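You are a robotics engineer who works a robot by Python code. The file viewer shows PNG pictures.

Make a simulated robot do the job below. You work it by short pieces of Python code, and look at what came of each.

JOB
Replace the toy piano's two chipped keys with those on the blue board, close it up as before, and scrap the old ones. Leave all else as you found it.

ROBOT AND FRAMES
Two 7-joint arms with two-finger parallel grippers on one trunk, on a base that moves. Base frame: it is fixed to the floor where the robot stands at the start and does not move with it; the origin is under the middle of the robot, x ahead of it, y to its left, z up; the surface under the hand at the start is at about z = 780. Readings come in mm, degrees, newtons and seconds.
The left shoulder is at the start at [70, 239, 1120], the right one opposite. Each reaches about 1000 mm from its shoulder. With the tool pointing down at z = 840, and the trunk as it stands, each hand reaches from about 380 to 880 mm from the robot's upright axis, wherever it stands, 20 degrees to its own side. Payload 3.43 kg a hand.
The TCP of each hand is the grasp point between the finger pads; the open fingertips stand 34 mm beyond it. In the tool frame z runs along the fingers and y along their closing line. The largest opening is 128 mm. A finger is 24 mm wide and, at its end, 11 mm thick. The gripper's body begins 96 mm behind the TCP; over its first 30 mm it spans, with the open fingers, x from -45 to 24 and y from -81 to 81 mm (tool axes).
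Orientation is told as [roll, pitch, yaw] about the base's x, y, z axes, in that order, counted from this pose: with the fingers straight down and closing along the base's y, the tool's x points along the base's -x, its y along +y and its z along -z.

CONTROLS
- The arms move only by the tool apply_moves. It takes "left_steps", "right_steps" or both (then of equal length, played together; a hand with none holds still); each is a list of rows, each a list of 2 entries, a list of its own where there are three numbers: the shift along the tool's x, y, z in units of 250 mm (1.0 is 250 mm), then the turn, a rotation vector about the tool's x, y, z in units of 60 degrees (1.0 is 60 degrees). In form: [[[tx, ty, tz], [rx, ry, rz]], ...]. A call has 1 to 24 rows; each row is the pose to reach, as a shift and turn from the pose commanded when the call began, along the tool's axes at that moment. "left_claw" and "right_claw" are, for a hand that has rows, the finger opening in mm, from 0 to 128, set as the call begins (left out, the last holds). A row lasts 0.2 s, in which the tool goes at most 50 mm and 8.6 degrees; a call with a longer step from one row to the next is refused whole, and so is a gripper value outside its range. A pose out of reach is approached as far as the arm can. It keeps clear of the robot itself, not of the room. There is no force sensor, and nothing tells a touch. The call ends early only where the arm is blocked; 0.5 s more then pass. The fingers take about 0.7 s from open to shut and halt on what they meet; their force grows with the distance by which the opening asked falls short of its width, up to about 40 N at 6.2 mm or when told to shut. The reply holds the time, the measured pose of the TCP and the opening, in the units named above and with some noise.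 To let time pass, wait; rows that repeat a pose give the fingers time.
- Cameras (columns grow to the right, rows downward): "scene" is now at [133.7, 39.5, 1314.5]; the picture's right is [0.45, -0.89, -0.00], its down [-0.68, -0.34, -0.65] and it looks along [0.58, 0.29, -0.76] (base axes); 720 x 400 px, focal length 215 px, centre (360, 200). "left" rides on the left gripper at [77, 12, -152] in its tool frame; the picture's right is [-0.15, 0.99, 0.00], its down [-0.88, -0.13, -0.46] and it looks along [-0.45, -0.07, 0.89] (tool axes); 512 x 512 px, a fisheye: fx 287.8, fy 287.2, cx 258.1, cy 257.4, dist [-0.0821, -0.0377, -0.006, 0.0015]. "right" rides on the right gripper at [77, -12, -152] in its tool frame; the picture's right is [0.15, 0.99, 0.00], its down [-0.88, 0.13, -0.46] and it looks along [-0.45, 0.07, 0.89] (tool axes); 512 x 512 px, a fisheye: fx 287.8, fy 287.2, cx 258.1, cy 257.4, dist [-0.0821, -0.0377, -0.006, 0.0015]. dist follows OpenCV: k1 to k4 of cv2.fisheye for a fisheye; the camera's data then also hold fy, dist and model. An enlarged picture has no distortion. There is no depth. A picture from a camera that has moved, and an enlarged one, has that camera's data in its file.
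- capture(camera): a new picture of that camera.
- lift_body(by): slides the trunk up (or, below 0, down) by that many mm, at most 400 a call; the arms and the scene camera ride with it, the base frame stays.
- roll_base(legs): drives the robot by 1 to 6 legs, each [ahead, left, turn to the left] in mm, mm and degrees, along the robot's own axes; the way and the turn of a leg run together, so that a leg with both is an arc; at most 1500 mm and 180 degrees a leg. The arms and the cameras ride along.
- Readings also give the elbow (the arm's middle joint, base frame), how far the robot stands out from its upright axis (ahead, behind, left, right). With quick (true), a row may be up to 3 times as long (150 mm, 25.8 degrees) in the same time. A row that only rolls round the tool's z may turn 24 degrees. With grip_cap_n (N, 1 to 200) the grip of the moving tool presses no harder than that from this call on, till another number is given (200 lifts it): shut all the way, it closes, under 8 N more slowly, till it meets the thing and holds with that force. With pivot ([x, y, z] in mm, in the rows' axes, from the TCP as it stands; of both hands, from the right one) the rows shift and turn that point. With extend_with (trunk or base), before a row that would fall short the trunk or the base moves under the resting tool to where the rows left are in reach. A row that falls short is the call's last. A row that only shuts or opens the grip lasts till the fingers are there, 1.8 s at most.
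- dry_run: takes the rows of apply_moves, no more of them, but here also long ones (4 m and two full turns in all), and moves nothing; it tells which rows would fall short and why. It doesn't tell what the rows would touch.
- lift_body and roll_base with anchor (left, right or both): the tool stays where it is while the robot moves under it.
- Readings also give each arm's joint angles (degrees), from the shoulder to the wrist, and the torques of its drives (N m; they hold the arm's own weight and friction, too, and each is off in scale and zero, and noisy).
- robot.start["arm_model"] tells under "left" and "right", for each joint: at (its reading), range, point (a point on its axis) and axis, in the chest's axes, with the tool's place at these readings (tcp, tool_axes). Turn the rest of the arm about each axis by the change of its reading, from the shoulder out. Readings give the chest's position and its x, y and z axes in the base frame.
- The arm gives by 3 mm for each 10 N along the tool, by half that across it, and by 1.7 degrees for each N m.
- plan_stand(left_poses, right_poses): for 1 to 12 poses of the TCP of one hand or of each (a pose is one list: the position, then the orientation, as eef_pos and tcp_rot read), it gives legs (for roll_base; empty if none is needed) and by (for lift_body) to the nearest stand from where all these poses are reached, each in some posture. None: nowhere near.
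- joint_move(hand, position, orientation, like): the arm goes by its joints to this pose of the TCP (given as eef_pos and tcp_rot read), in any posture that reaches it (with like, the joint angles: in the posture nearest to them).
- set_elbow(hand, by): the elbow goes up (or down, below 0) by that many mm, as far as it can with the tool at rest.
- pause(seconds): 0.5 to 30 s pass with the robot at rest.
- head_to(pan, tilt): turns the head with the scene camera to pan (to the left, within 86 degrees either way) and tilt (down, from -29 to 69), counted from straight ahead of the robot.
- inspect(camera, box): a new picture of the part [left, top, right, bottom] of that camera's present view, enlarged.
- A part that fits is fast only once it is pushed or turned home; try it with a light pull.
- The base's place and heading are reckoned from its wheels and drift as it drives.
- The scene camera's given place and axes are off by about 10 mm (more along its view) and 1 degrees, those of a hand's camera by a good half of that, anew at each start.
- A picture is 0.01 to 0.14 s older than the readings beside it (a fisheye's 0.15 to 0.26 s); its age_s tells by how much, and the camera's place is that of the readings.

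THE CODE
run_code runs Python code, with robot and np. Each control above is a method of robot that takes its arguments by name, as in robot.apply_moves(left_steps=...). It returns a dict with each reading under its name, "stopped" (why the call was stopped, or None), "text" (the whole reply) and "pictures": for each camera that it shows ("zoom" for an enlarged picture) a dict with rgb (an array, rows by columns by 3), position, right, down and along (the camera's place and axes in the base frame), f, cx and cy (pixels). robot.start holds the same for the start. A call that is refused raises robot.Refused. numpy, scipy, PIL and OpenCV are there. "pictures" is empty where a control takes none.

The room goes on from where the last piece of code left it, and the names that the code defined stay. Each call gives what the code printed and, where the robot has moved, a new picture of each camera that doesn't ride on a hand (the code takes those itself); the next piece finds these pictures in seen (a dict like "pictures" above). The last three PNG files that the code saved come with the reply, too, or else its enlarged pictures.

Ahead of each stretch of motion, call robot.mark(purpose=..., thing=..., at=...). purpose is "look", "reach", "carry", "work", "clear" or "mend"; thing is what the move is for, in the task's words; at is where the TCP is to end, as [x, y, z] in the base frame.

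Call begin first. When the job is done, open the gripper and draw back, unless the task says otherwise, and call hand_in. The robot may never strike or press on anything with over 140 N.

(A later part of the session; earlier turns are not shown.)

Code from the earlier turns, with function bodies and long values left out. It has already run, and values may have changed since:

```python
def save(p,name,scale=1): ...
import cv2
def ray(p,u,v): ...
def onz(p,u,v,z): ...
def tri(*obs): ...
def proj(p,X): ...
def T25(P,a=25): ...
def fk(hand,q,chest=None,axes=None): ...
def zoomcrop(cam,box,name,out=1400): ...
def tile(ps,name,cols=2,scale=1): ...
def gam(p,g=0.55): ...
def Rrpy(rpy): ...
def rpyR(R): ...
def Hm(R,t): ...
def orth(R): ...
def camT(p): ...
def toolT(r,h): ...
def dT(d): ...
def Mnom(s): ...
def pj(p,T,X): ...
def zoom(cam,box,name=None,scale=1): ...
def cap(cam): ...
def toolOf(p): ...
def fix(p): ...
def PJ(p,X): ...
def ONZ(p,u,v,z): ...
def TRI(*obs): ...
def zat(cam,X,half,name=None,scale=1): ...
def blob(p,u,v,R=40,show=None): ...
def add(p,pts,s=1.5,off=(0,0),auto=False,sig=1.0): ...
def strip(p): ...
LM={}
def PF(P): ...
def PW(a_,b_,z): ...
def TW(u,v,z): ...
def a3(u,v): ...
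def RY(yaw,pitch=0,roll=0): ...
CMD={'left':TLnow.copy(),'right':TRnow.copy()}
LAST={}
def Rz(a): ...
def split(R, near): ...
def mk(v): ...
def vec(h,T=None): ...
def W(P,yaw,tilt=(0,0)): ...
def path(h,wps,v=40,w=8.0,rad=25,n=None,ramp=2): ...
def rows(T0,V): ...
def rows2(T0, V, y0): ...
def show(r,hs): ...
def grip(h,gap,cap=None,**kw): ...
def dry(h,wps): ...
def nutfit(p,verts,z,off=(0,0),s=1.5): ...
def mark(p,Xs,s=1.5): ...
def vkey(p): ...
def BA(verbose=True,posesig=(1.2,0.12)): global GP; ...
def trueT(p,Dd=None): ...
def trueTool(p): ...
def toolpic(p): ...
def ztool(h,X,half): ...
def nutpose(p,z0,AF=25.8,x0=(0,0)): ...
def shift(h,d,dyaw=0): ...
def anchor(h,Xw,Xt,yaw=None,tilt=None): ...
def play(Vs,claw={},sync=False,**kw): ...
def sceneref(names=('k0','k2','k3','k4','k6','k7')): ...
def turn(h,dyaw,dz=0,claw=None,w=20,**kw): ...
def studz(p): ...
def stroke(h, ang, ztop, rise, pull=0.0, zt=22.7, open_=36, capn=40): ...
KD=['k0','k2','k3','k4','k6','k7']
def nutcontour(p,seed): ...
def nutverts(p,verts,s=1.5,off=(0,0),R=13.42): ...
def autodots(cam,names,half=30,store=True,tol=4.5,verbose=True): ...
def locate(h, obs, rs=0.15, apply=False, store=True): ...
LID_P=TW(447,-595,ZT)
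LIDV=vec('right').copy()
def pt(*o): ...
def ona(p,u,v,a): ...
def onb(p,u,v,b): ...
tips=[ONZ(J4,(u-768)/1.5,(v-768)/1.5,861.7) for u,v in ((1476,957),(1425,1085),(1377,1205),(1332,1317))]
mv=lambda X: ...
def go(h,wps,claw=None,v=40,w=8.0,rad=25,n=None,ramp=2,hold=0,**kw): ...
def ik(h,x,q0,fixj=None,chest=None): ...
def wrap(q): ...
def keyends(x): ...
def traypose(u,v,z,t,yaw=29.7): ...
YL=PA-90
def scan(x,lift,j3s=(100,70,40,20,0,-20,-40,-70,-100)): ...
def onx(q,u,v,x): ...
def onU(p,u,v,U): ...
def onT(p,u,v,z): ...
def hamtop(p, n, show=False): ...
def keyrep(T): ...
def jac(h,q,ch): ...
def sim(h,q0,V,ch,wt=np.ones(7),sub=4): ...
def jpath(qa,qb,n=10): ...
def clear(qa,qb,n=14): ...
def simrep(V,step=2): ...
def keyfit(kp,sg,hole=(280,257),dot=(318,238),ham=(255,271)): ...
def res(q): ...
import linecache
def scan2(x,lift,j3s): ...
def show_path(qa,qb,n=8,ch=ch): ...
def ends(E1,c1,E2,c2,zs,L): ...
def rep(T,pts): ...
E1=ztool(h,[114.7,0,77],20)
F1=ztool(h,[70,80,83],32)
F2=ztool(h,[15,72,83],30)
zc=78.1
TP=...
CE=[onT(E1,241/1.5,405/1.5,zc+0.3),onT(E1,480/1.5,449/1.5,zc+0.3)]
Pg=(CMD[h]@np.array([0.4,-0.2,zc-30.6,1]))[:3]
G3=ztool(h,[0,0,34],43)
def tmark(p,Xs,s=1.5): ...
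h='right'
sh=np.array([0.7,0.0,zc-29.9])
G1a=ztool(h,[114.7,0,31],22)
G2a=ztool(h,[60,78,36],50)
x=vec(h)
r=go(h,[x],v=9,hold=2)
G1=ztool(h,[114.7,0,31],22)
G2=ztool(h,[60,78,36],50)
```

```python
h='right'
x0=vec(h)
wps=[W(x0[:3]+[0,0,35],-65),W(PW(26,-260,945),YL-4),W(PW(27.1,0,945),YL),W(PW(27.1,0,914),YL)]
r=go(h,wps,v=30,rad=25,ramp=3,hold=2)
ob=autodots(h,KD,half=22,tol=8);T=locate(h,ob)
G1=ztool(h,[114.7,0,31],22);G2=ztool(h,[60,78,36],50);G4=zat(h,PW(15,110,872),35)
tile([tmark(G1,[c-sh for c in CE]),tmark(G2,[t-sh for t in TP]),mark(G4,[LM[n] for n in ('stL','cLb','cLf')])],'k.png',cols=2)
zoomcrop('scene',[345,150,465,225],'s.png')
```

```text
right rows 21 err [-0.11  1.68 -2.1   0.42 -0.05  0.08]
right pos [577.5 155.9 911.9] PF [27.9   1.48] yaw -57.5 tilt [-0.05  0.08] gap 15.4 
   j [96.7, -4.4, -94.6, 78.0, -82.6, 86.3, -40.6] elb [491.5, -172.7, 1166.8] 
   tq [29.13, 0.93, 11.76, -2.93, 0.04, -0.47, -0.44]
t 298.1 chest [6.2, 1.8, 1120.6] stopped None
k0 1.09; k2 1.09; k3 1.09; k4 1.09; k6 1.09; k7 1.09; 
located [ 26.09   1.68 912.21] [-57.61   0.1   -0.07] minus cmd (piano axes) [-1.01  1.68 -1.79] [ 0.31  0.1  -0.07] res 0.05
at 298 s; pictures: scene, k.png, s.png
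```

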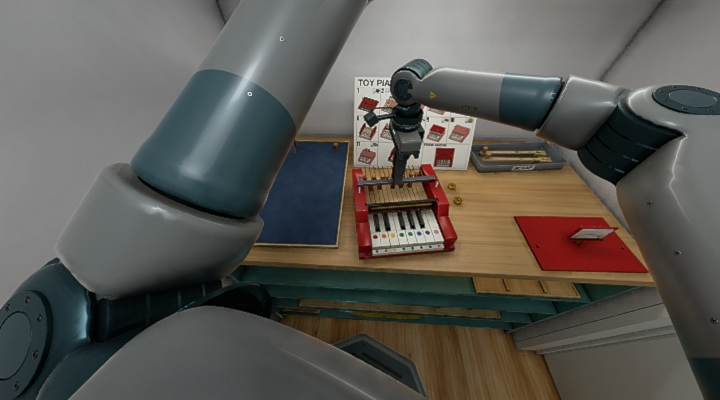

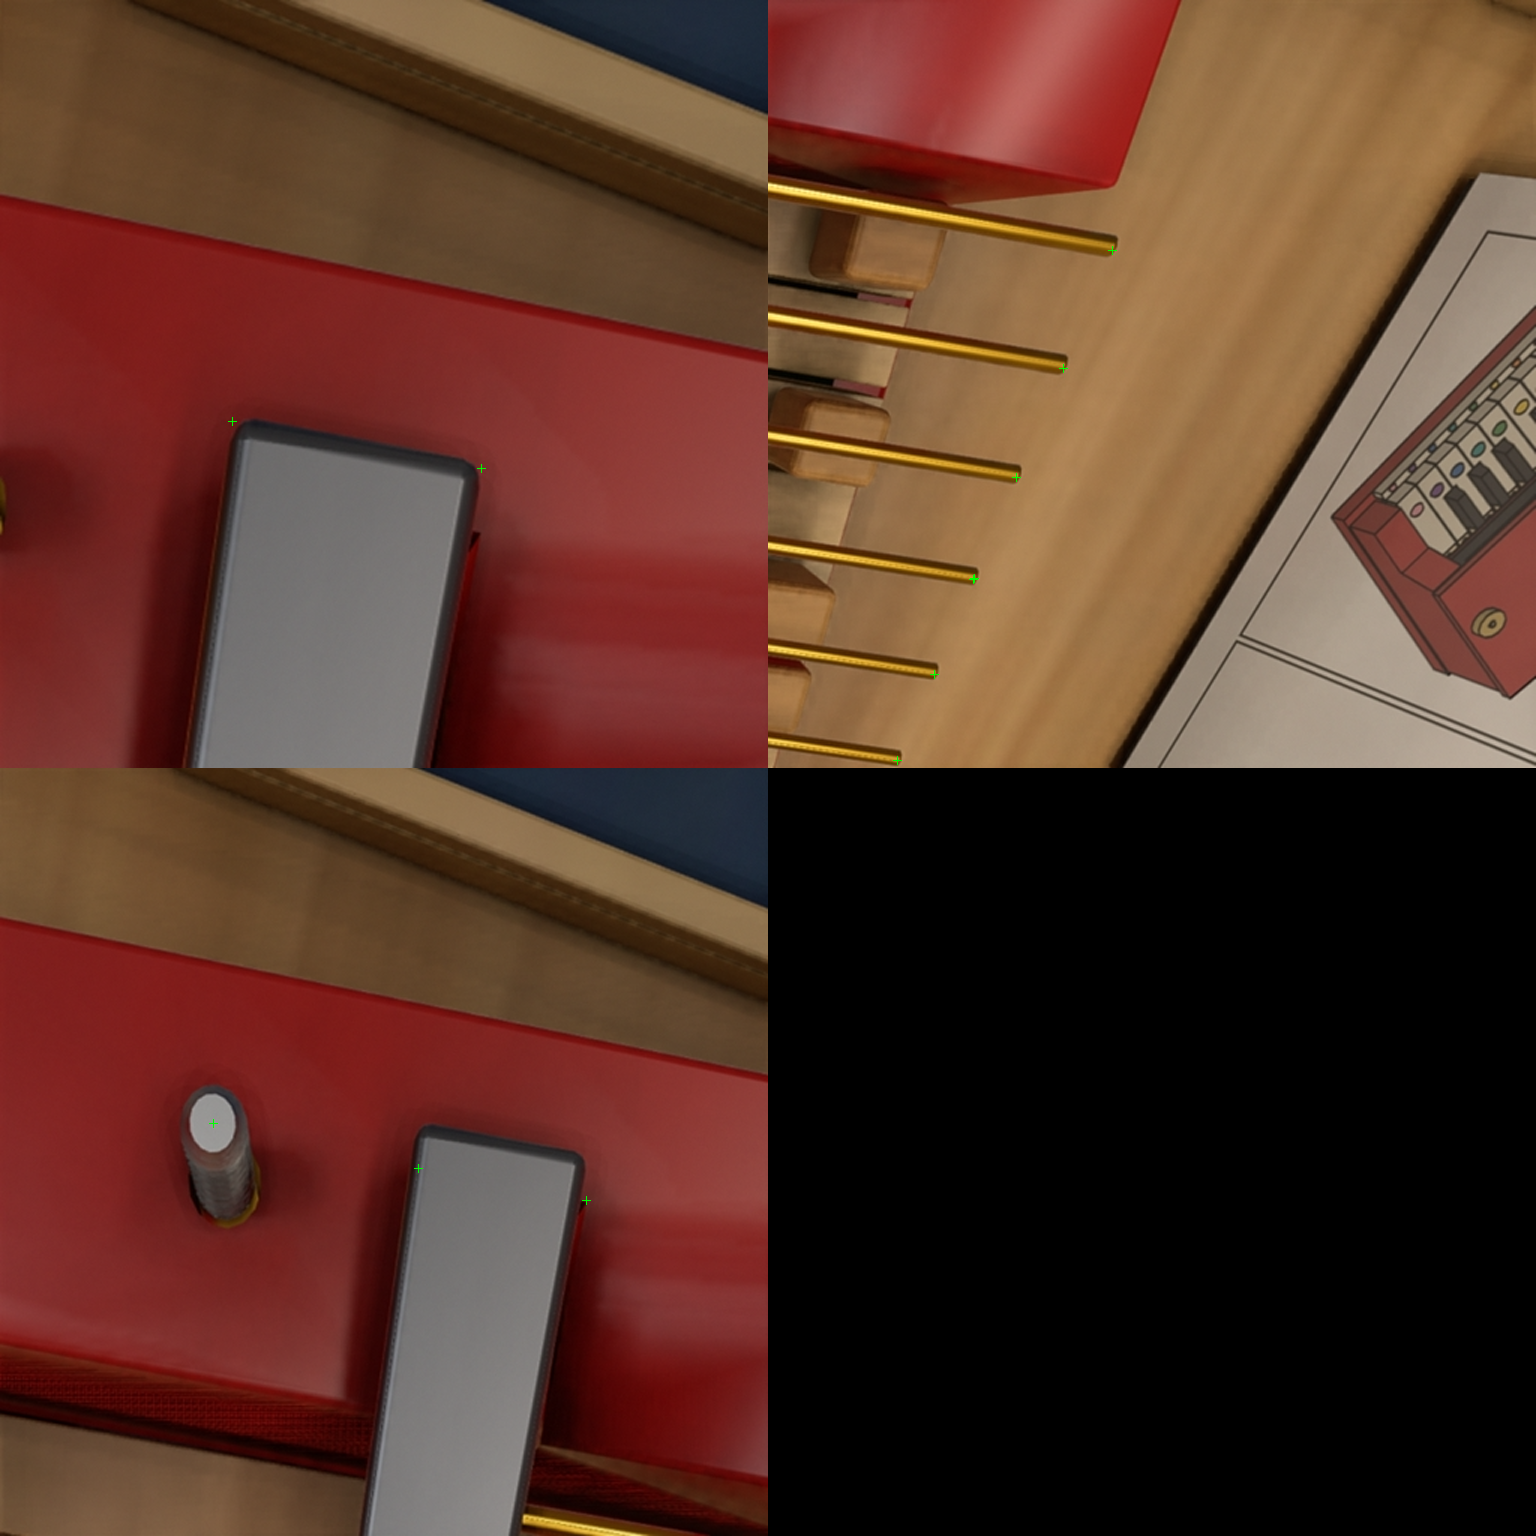

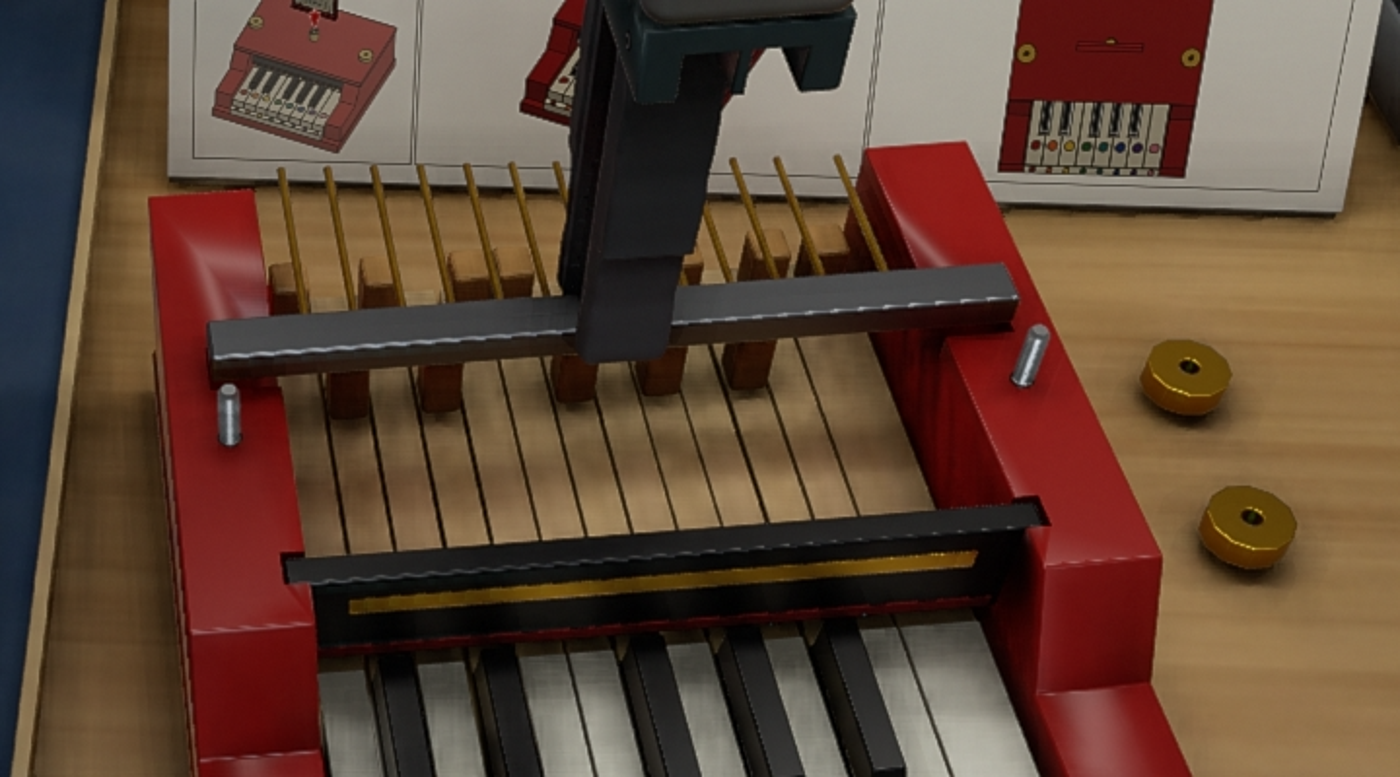

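```python
h='right'
ob2=[(strip(G4),212/1.5,(1122-768)/1.5,'stL',0.5),(strip(G4),586/1.5,(1207-768)/1.5,'cLb',1.0)]
T=locate(h,ob+ob2)
A=onT(G1,234/1.5,416/1.5,30.3);B=onT(G1,482/1.5,462/1.5,30.3);print(A,B);e=(A+B)/2
CB_={'L':np.array([e[0],e[1],40]),'R':np.array([e[0]-229.4,-e[1],40])}
rep(T,CB_)
L_=PF((T@np.r_[CB_['L'],1])[:3]);R_=PF((T@np.r_[CB_['R'],1])[:3])
da=27.1-(L_[0]+R_[0])/2;db=-0.2-(L_[1]+R_[1])/2;dyaw=np.degrees((L_[0]-R_[0]+0.15)/229.4);print(da,db,dyaw)
x=vec(h);x[:3]=PW(*(PF(x[:3])+[da,db,-2.2]));x[3]+=dyaw
r=go(h,[x],v=3,w=1,hold=2)
ob=autodots(h,KD,half=22,tol=8);T=locate(h,ob);rep(T,CB_)
G4=zat(h,PW(15,110,872),35);Zr=zat('scene',PW(27,-110,868),9);Zl=zat('scene',PW(27,110,868),9)
tile([mark(G4,[LM[n] for n in ('stL','cLb','cLf')])],'k.png',cols=1);tile([gam(Zl,0.7),gam(Zr,0.7)],'s.png',cols=2,scale=1.1)
```

```text
located [ 26.21   1.77 912.11] [-57.59   0.06  -0.03] minus cmd (piano axes) [-0.89  1.77 -1.89] [ 0.33  0.06 -0.03] res 0.73
[114.66  -7.94  30.3 ] [114.71   7.7   30.3 ]
   L [ 25.47 116.48 872.18]
   R [  27.03 -112.92  872.03]
0.8494253987377327 -1.9823477482645557 -0.35177913749925166
right rows 5 err [-1.48  2.01 -0.6   0.27 -0.02  0.22]
right pos [577.9 155.  911.2] PF [27.76  0.5 ] yaw -58.0 tilt [-0.02  0.22] gap 15.4 
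   j [96.6, -4.4, -94.7, 77.7, -82.6, 86.3, -40.4] elb [491.5, -172.7, 1166.8] 
   tq [29.1, 0.11, 11.82, -3.31, -0.01, -0.38, -0.36]
t 299.2 chest [6.2, 1.9, 1120.6] stopped None
k0 1.07; k2 1.07; k3 1.07; k4 1.08; k6 1.08; k7 1.08; 
located [ 26.71  -0.11 910.72] [-58.03  -0.05  -0.06] minus cmd (piano axes) [-1.24  1.87 -1.08] [ 0.24 -0.05 -0.06] res 0.05
   L [ 26.84 114.52 870.58]
   R [  26.62 -114.88  870.86]
at 299 s; pictures: scene, k.png, s.png
```

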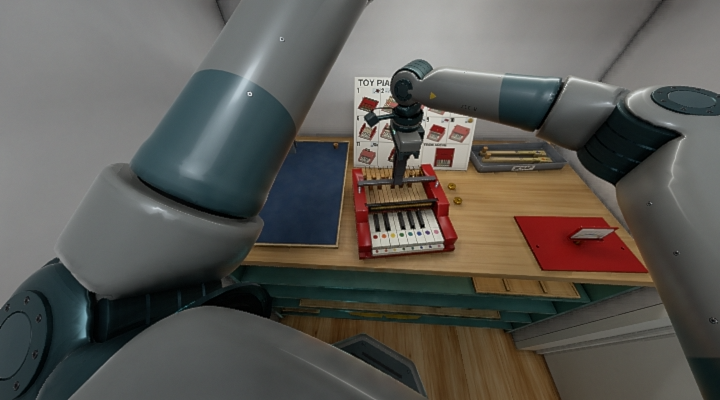

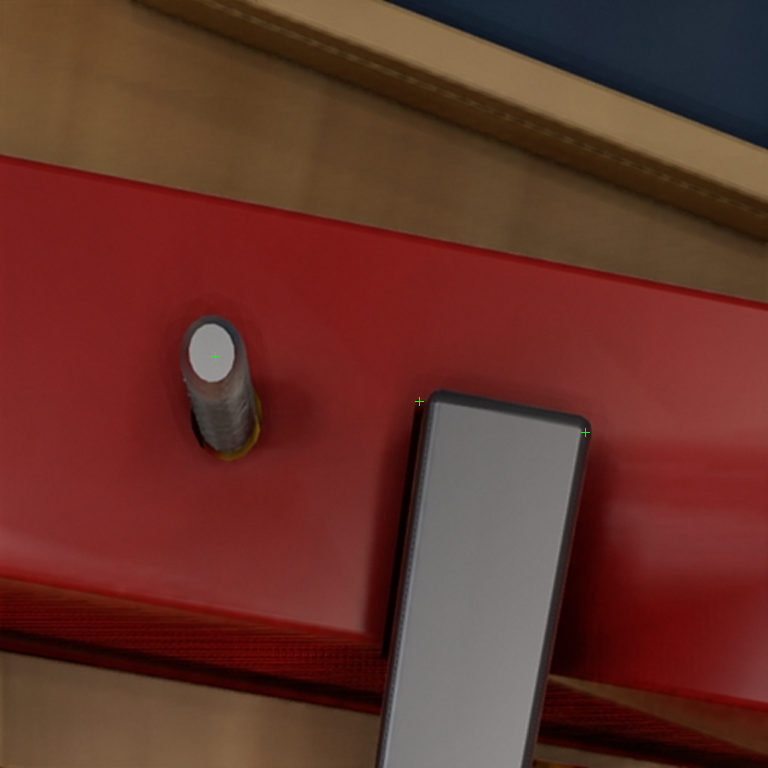

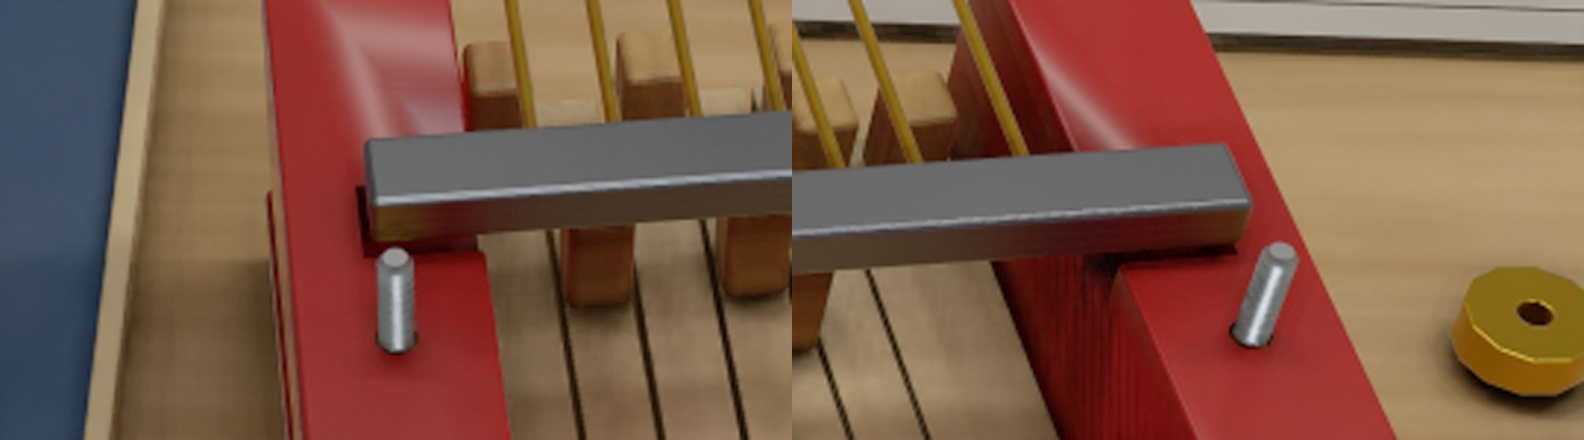

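```python
h='right'
x=vec(h);x[:3]=PW(*(PF(x[:3])+[0.15,0,-6.0]))
r=go(h,[x],v=2,w=1,hold=2)
ob=autodots(h,KD,half=22,tol=8);T=locate(h,ob);rep(T,CB_)
G1=ztool(h,[114.7,0,31],22);G2=ztool(h,[60,78,36],50);Zr=zat('scene',PW(27,-110,868),9);Zl=zat('scene',PW(27,110,868),9)
tile([tmark(G1,[c-sh for c in CE]),tmark(G2,[t-sh for t in TP])],'k.png',cols=2);tile([gam(Zl,0.7),gam(Zr,0.7)],'s.png',cols=2,scale=1.1)
```

```text
right rows 7 err [ 0.29  2.03 -0.4   0.27 -0.02  0.22]
right pos [579.8 155.1 905.4] PF [29.43 -0.42] yaw -58.0 tilt [-0.02  0.22] gap 15.4 
   j [96.2, -4.5, -95.0, 77.6, -83.0, 85.9, -40.4] elb [489.3, -173.2, 1163.0] 
   tq [29.91, 1.06, 11.38, -2.82, -0.04, -0.48, -0.35]
t 300.7 chest [6.1, 1.8, 1120.6] stopped None
k0 1.07; k2 1.07; k3 1.07; k4 1.08; k6 1.08; k7 1.09; 
located [ 27.5   -0.37 905.27] [-57.98  -0.01  -0.01] minus cmd (piano axes) [-0.6   1.61 -0.53] [ 0.29 -0.01 -0.01] res 0.03
   L [ 27.51 114.3  865.24]
   R [  27.5  -115.1   865.29]
at 301 s; pictures: scene, k.png, s.png
```

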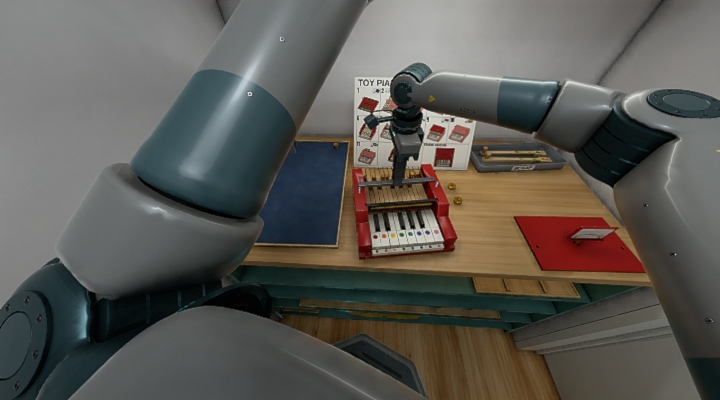

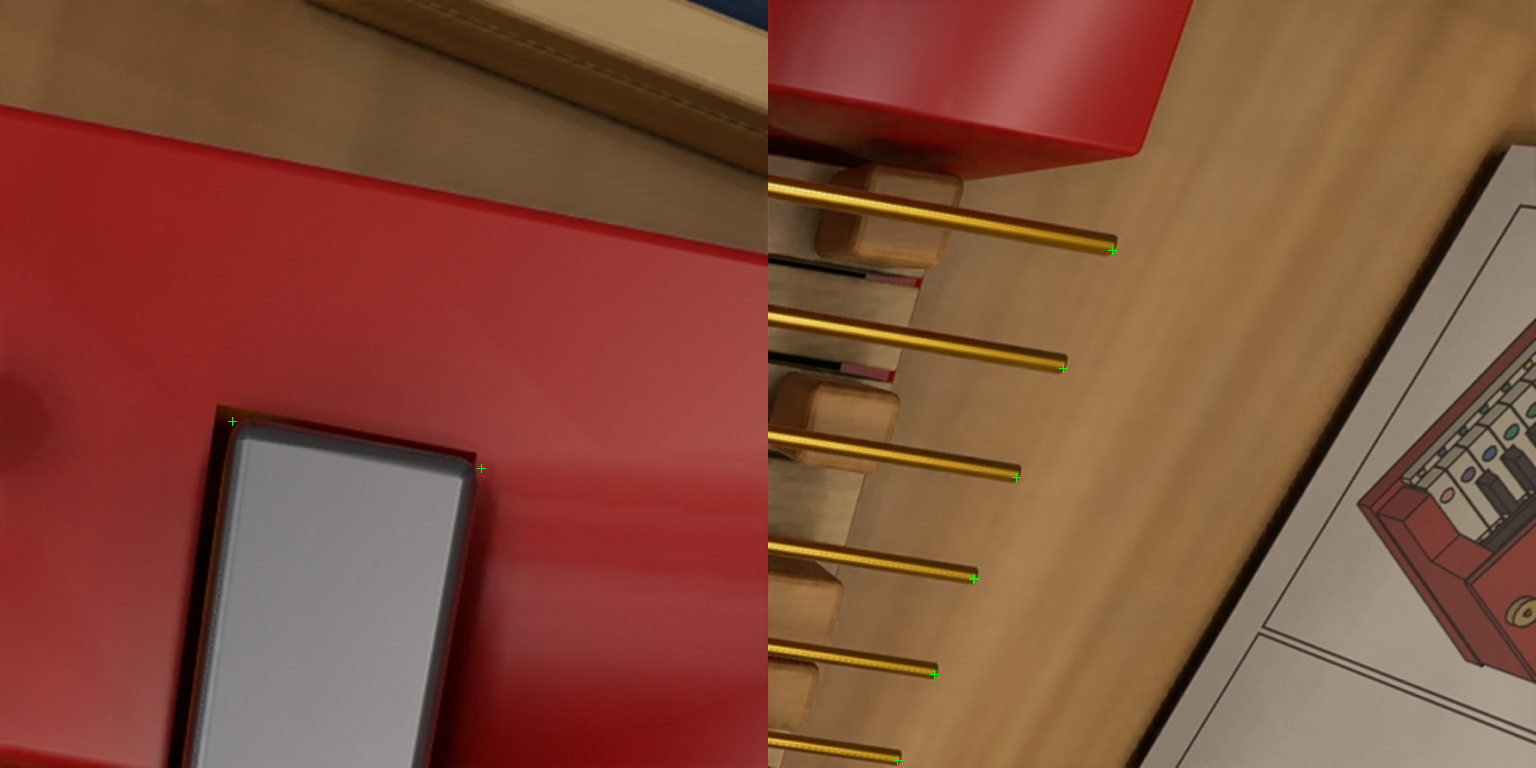

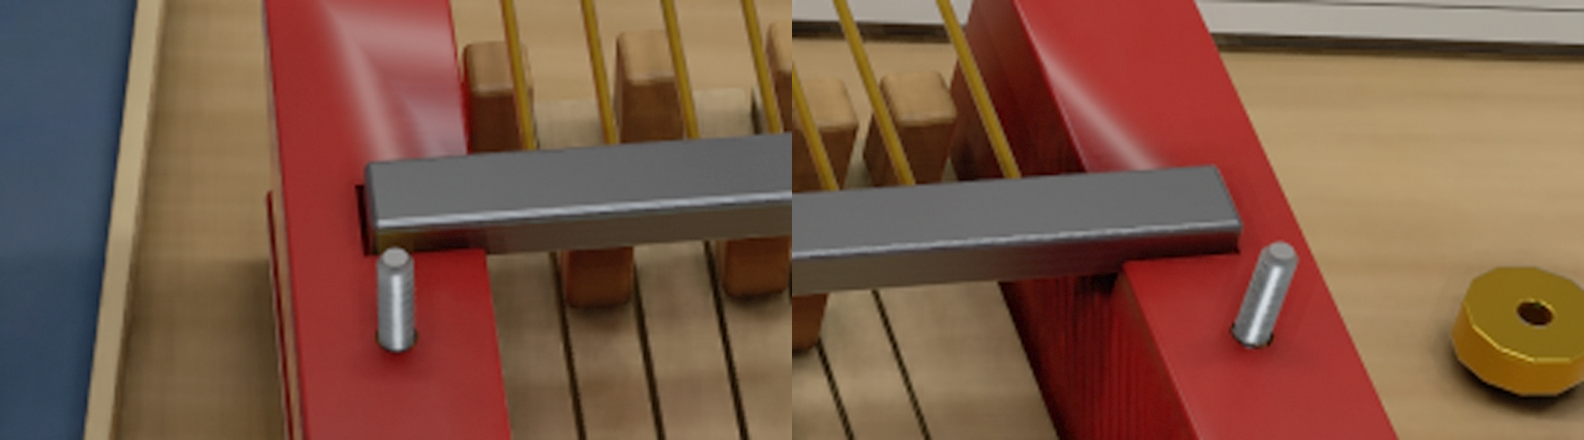

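```python
h='right'
x=vec(h);x[:3]=PW(*(PF(x[:3])+[-0.4,0.2,-8.7]))
r=go(h,[x],v=3,w=1,hold=2)
ob=autodots(h,KD,half=22,tol=8);T=locate(h,ob);rep(T,CB_)
if T[2,3]<897.8:
    robot.mark(purpose='clear',thing='tine comb, seated',at=[float(v) for v in PW(27,0,945)])
    r=grip(h,42,quiet=True)
G1=ztool(h,[114.7,0,31],22);G2=ztool(h,[60,78,36],50);Zr=zat('scene',PW(27,-110,868),9);Zl=zat('scene',PW(27,110,868),9)
tile([tmark(G1,[c-sh for c in CE]),mark(G2,tips)],'k.png',cols=2);tile([gam(Zl,0.7),gam(Zr,0.7)],'s.png',cols=2,scale=1.1)
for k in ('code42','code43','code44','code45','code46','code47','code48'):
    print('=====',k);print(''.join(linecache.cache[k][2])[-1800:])
```

```text
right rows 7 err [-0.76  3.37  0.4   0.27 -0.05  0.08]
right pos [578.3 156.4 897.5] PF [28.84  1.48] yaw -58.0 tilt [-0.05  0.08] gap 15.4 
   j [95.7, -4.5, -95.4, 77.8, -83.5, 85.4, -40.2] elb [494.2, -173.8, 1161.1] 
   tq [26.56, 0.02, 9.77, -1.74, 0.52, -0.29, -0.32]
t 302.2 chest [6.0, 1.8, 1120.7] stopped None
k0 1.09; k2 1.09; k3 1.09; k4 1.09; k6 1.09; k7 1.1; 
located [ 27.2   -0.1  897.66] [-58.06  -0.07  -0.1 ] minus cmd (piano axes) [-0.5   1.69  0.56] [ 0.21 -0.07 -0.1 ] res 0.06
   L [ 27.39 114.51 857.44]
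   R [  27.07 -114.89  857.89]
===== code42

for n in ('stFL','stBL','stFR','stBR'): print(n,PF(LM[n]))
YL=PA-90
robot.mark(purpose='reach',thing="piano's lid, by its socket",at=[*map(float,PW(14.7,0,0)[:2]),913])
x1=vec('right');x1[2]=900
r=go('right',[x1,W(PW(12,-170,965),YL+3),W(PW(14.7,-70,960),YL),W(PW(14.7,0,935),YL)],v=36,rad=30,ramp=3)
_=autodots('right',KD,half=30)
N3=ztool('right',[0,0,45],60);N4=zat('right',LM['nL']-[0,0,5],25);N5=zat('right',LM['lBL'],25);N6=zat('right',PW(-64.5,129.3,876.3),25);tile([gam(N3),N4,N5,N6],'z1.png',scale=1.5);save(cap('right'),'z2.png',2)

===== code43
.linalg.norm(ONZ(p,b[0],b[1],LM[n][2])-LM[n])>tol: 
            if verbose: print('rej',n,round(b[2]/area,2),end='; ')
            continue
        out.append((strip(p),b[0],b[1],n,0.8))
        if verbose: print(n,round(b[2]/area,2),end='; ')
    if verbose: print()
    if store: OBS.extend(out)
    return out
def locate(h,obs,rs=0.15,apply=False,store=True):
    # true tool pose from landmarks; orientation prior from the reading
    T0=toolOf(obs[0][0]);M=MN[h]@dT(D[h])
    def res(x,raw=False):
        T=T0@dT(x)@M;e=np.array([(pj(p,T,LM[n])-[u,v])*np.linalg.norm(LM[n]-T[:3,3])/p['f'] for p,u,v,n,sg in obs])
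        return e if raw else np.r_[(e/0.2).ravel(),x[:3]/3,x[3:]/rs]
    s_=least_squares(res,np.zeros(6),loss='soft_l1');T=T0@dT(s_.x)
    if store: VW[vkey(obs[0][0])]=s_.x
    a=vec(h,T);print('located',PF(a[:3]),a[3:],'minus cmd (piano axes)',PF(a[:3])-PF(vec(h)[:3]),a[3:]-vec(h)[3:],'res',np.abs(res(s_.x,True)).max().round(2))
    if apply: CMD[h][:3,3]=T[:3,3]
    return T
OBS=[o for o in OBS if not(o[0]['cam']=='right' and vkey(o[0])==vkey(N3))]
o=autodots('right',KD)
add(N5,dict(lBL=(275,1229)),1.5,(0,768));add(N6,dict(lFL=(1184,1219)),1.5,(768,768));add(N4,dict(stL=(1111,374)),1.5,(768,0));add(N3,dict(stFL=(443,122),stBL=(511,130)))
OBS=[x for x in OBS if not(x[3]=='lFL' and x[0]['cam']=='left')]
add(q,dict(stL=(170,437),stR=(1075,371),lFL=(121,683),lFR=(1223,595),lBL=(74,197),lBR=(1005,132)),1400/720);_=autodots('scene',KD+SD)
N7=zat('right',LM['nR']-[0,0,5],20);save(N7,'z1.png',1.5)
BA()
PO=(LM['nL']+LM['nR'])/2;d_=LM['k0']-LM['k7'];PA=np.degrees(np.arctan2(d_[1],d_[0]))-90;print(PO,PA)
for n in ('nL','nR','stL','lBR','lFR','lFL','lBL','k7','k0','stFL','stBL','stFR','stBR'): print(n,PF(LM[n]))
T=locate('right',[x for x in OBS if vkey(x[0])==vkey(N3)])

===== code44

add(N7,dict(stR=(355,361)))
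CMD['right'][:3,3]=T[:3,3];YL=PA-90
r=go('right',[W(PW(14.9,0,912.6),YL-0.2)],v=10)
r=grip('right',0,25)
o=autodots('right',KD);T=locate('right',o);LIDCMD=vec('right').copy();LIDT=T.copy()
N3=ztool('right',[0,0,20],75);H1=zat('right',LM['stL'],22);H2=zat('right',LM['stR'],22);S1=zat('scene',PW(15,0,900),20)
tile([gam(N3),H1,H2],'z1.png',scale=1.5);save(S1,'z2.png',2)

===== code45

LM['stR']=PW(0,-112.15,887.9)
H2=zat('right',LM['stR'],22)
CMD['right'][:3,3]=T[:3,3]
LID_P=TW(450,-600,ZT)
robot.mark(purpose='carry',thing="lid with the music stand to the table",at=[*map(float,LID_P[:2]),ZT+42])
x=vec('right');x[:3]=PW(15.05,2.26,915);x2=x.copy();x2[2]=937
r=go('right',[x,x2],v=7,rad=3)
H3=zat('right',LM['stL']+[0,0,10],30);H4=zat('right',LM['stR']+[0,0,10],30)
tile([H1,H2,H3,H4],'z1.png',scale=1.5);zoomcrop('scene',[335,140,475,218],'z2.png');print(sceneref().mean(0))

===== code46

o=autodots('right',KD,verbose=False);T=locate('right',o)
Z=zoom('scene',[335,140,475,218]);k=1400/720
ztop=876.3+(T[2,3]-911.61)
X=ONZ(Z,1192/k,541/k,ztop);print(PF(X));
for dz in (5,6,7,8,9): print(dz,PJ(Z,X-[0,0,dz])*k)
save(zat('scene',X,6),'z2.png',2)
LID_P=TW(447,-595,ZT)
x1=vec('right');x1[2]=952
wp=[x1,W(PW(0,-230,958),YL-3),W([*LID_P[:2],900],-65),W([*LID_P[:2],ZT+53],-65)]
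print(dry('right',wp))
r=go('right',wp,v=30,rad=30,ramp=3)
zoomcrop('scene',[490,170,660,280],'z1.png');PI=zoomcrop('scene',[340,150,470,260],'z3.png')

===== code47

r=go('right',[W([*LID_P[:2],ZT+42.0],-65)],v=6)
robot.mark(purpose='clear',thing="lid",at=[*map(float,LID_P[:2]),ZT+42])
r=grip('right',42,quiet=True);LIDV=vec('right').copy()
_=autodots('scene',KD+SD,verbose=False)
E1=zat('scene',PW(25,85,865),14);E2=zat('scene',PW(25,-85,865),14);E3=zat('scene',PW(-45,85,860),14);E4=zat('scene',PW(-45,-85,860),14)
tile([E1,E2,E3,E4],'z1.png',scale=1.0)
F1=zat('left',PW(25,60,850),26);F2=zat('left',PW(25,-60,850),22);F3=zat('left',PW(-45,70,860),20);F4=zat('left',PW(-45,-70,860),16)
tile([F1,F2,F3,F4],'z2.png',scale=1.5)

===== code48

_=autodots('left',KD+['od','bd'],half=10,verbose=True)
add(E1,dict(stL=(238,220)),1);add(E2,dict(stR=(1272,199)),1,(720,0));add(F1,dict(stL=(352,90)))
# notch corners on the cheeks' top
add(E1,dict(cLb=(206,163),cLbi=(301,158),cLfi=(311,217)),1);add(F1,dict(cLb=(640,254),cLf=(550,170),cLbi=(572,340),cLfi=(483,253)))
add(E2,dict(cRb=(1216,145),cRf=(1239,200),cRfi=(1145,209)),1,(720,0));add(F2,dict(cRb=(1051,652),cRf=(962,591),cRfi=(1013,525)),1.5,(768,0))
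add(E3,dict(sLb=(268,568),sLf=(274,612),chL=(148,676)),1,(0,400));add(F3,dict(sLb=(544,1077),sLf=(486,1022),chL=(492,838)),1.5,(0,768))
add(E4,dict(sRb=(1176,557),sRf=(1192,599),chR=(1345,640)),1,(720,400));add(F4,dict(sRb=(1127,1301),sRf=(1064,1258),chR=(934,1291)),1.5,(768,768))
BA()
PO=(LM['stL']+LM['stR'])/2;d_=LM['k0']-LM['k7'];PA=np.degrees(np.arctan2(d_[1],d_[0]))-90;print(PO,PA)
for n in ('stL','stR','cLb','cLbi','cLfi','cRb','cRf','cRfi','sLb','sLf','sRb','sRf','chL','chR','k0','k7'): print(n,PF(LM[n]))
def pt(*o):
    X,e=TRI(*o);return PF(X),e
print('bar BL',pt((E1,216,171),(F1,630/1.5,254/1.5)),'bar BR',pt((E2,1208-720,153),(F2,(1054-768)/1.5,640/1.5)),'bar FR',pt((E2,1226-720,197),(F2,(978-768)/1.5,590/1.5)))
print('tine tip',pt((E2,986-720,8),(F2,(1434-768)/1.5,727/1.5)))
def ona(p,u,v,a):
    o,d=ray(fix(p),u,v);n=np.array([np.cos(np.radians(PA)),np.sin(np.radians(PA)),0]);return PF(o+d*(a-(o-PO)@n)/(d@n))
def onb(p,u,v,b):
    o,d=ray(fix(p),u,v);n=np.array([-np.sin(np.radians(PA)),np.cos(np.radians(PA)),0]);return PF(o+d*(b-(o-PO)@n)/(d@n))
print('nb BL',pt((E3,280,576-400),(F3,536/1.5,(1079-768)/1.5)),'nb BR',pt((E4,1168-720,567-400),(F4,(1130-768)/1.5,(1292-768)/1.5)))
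at 303 s; pictures: scene, k.png, s.png
```

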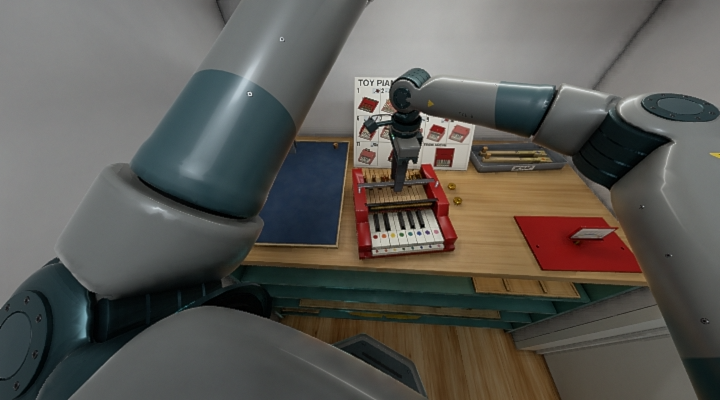

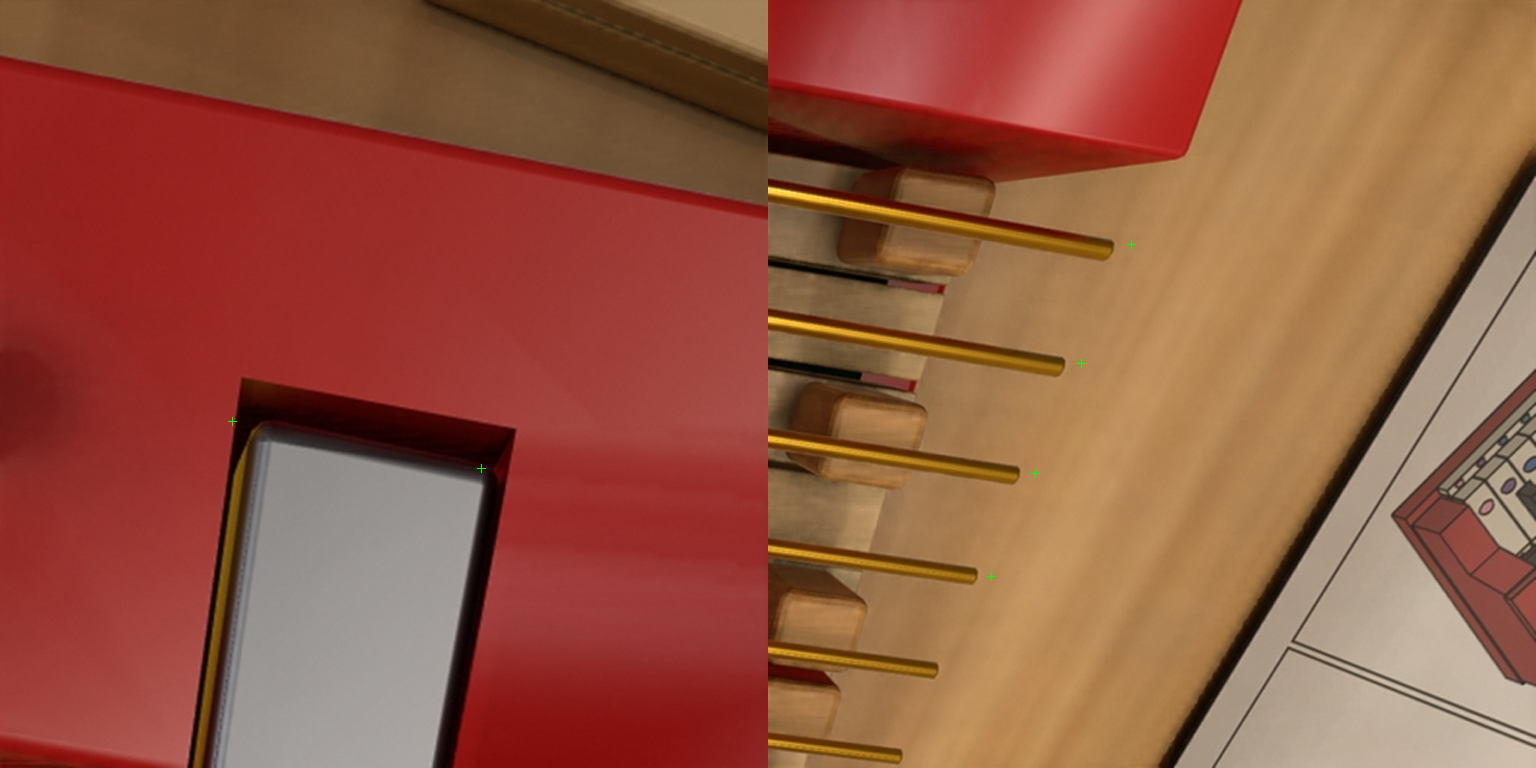

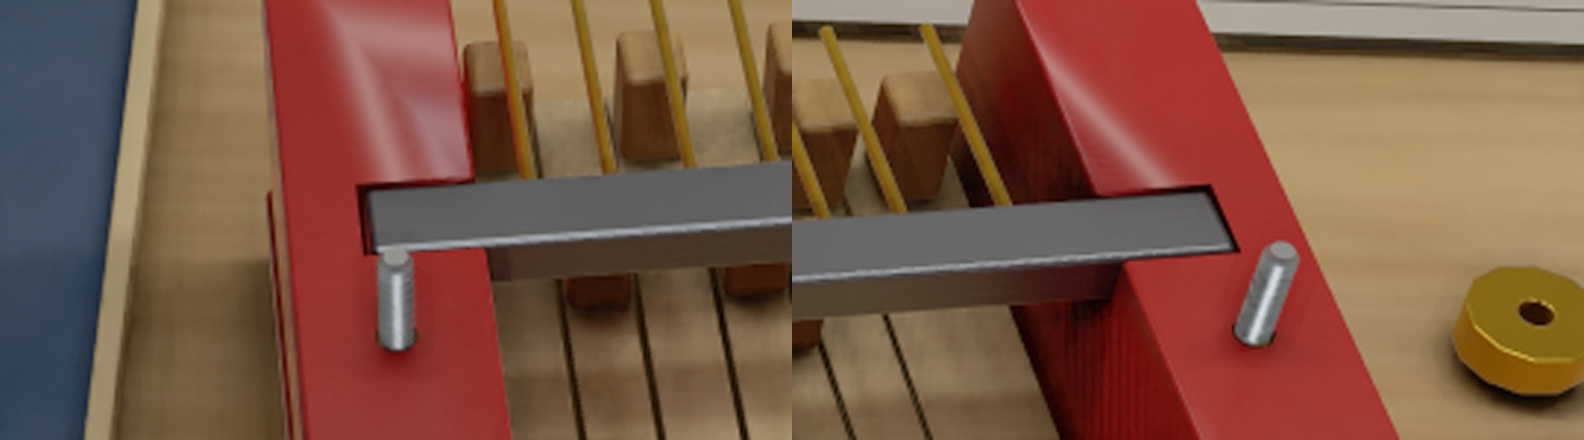

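```python
h='right'
x=vec(h);x[2]=935
r=go(h,[x],v=20,hold=2,quiet=True)
ob=autodots(h,KD,half=22,tol=8);T=locate(h,ob)
J4=zat(h,PW(70,50,845),55);J1=zat(h,PW(27,105,867),25)
tile([mark(J4,tips),mark(J1,[LM['cLb'],LM['cLf'],LM['stL']])],'k.png')
zoomcrop('scene',[345,150,465,225],'s.png')
```

```text
k0 1.09; k2 1.09; k3 1.09; k4 1.09; k6 1.09; k7 1.1; 
located [ 26.6    0.99 931.52] [-58.01  -0.16  -0.13] minus cmd (piano axes) [-1.1   2.77 -3.48] [ 0.26 -0.16 -0.13] res 0.1
at 304 s; pictures: scene, k.png, s.png
```

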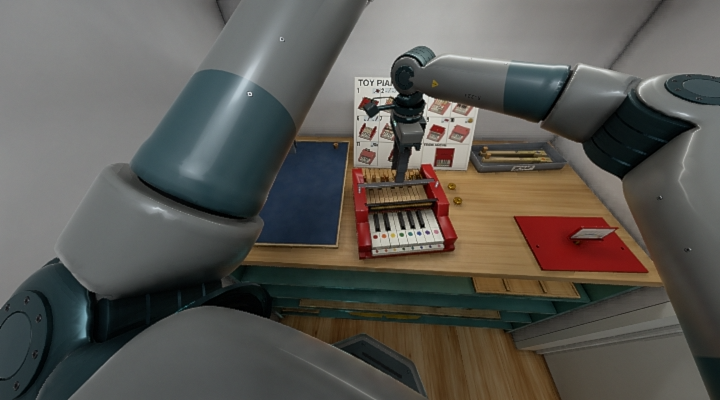

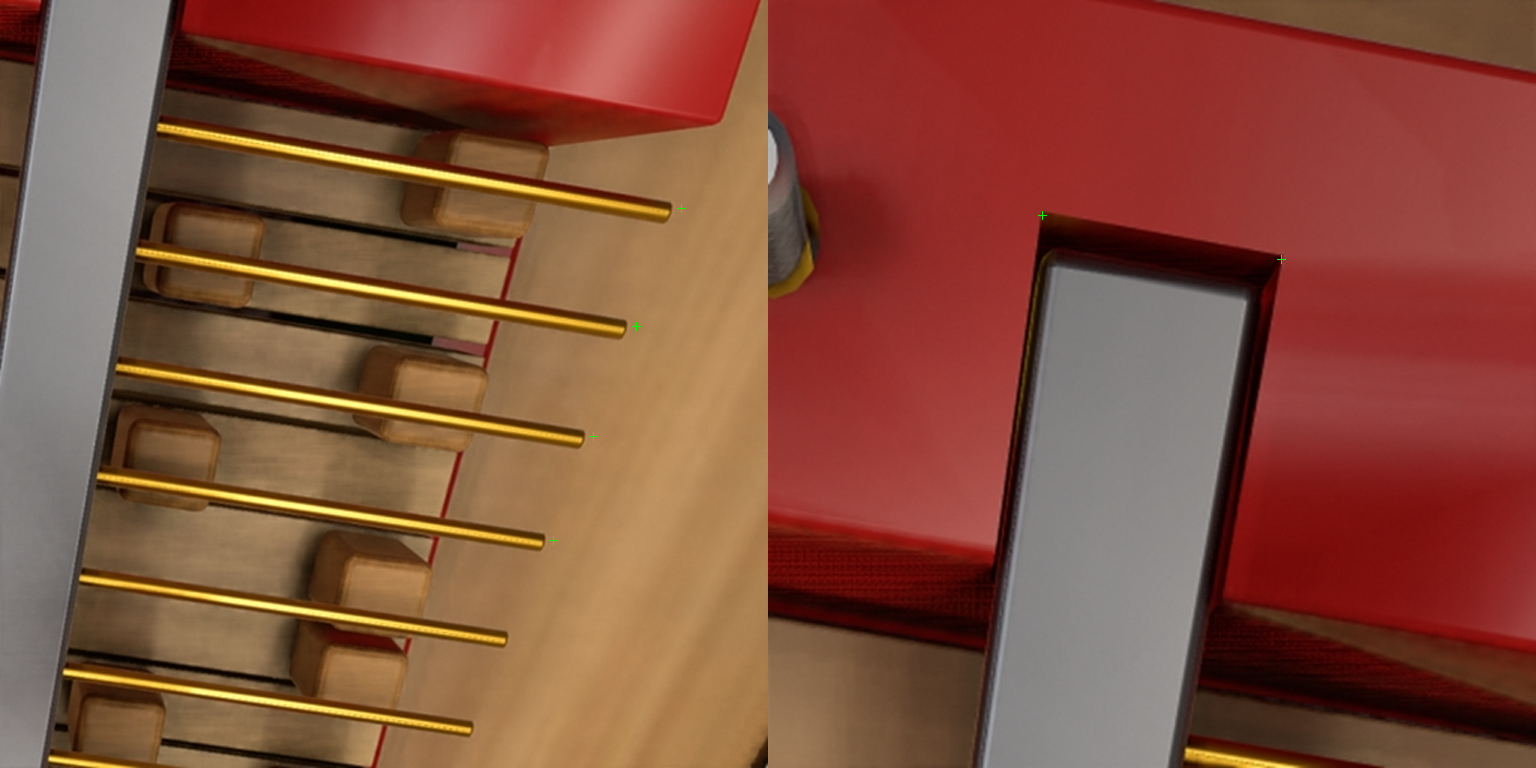

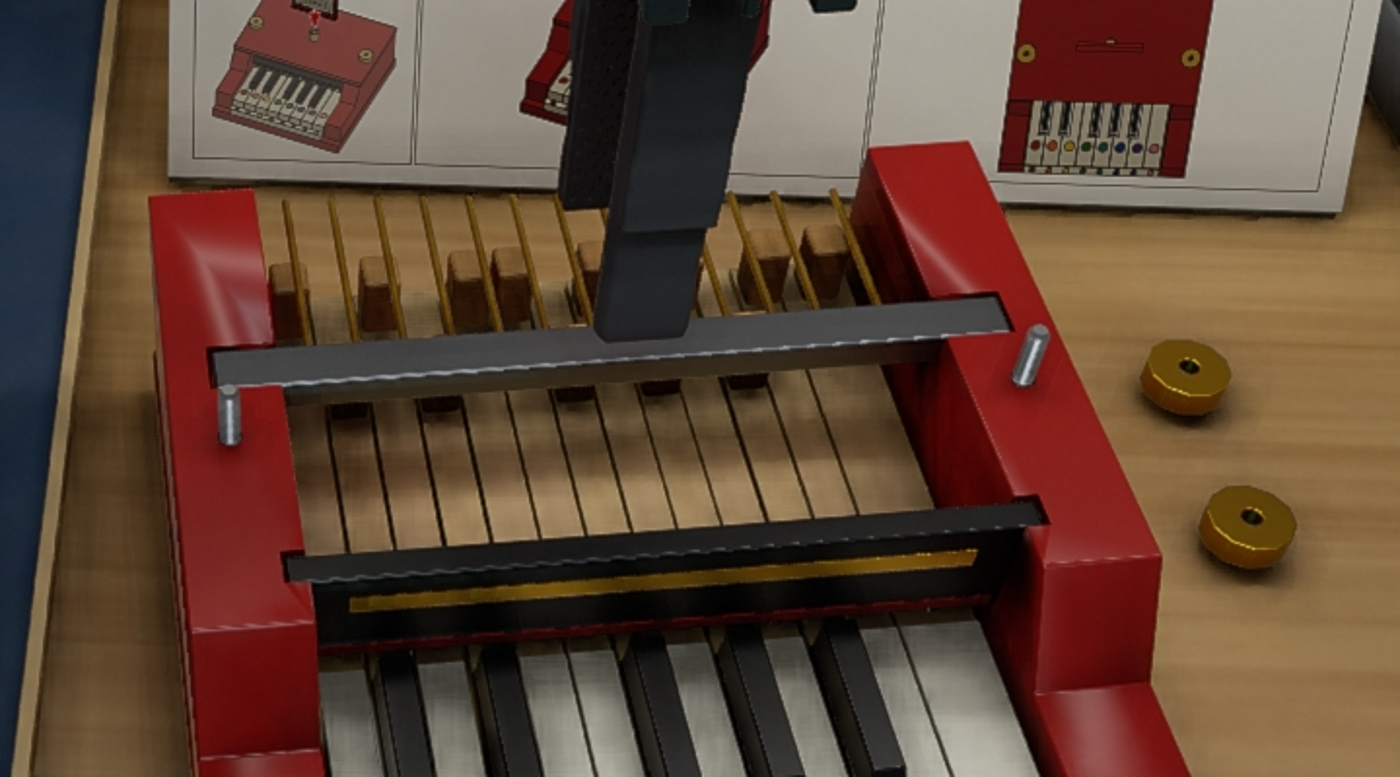

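```python
h='right'
print(PF(ONZ(J4,671/1.5,213/1.5,861.9)),PF(ONZ(J4,544/1.5,542/1.5,861.9)))
robot.mark(purpose='reach',thing="piano's lid, by its socket",at=[float(v) for v in LIDV[:3]])
x0=vec(h)
wps=[W(PW(10,-200,945),YL-3),W(TW(447,-520,915),-65),W([*LID_P[:2],895],-65),W([*LID_P[:2],850],-65)]
V=path(h,wps,v=42,rad=25,ramp=3);V=np.vstack([V,V[-1:],V[-1:]])
Q=sim(h,np.array(LAST['right_joint angles']),np.vstack([x0,V]),LAST['chest position'],sub=2);print(Q.min(0).round(),Q.max(0).round(),T25(fk(h,Q[-1],LAST['chest position'])[2][3]))
r=play({h:V},{})
save(cap(h),'r.png',2)
N3=ztool(h,[0,0,50],60);H1=ztool(h,[110,-15,60],22);H2=ztool(h,[-114,-15,60],18)
tile([gam(N3),gam(H1,0.8),gam(H2,0.8)],'k.png',cols=2,scale=1.5)
```

```text
[102.46  86.45 861.9 ] [ 99.33  44.19 861.9 ]
[ 92.  -3. -98.  78. -89.  83. -74.] [ 98.  49. -93.  98. -81.  89. -41.] [ 113.19 -648.1  1126.71]
right rows 19 err [ 2.82  1.54 -2.1   0.4   0.18 -0.14]
right pos [ 659.4 -348.8  847.9] PF [-170.77 -469.64] yaw -64.6 tilt [ 0.18 -0.14] gap 41.5 
   j [92.5, 48.6, -98.7, 89.2, -88.4, 82.8, -75.1] elb [376.4, -542.0, 1126.8] 
   tq [24.74, -2.31, 11.01, -2.05, 0.02, -0.39, -0.37]
t 308.7 chest [5.0, -1.6, 1118.5] stopped None
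at 309 s; pictures: scene, r.png, k.png
```

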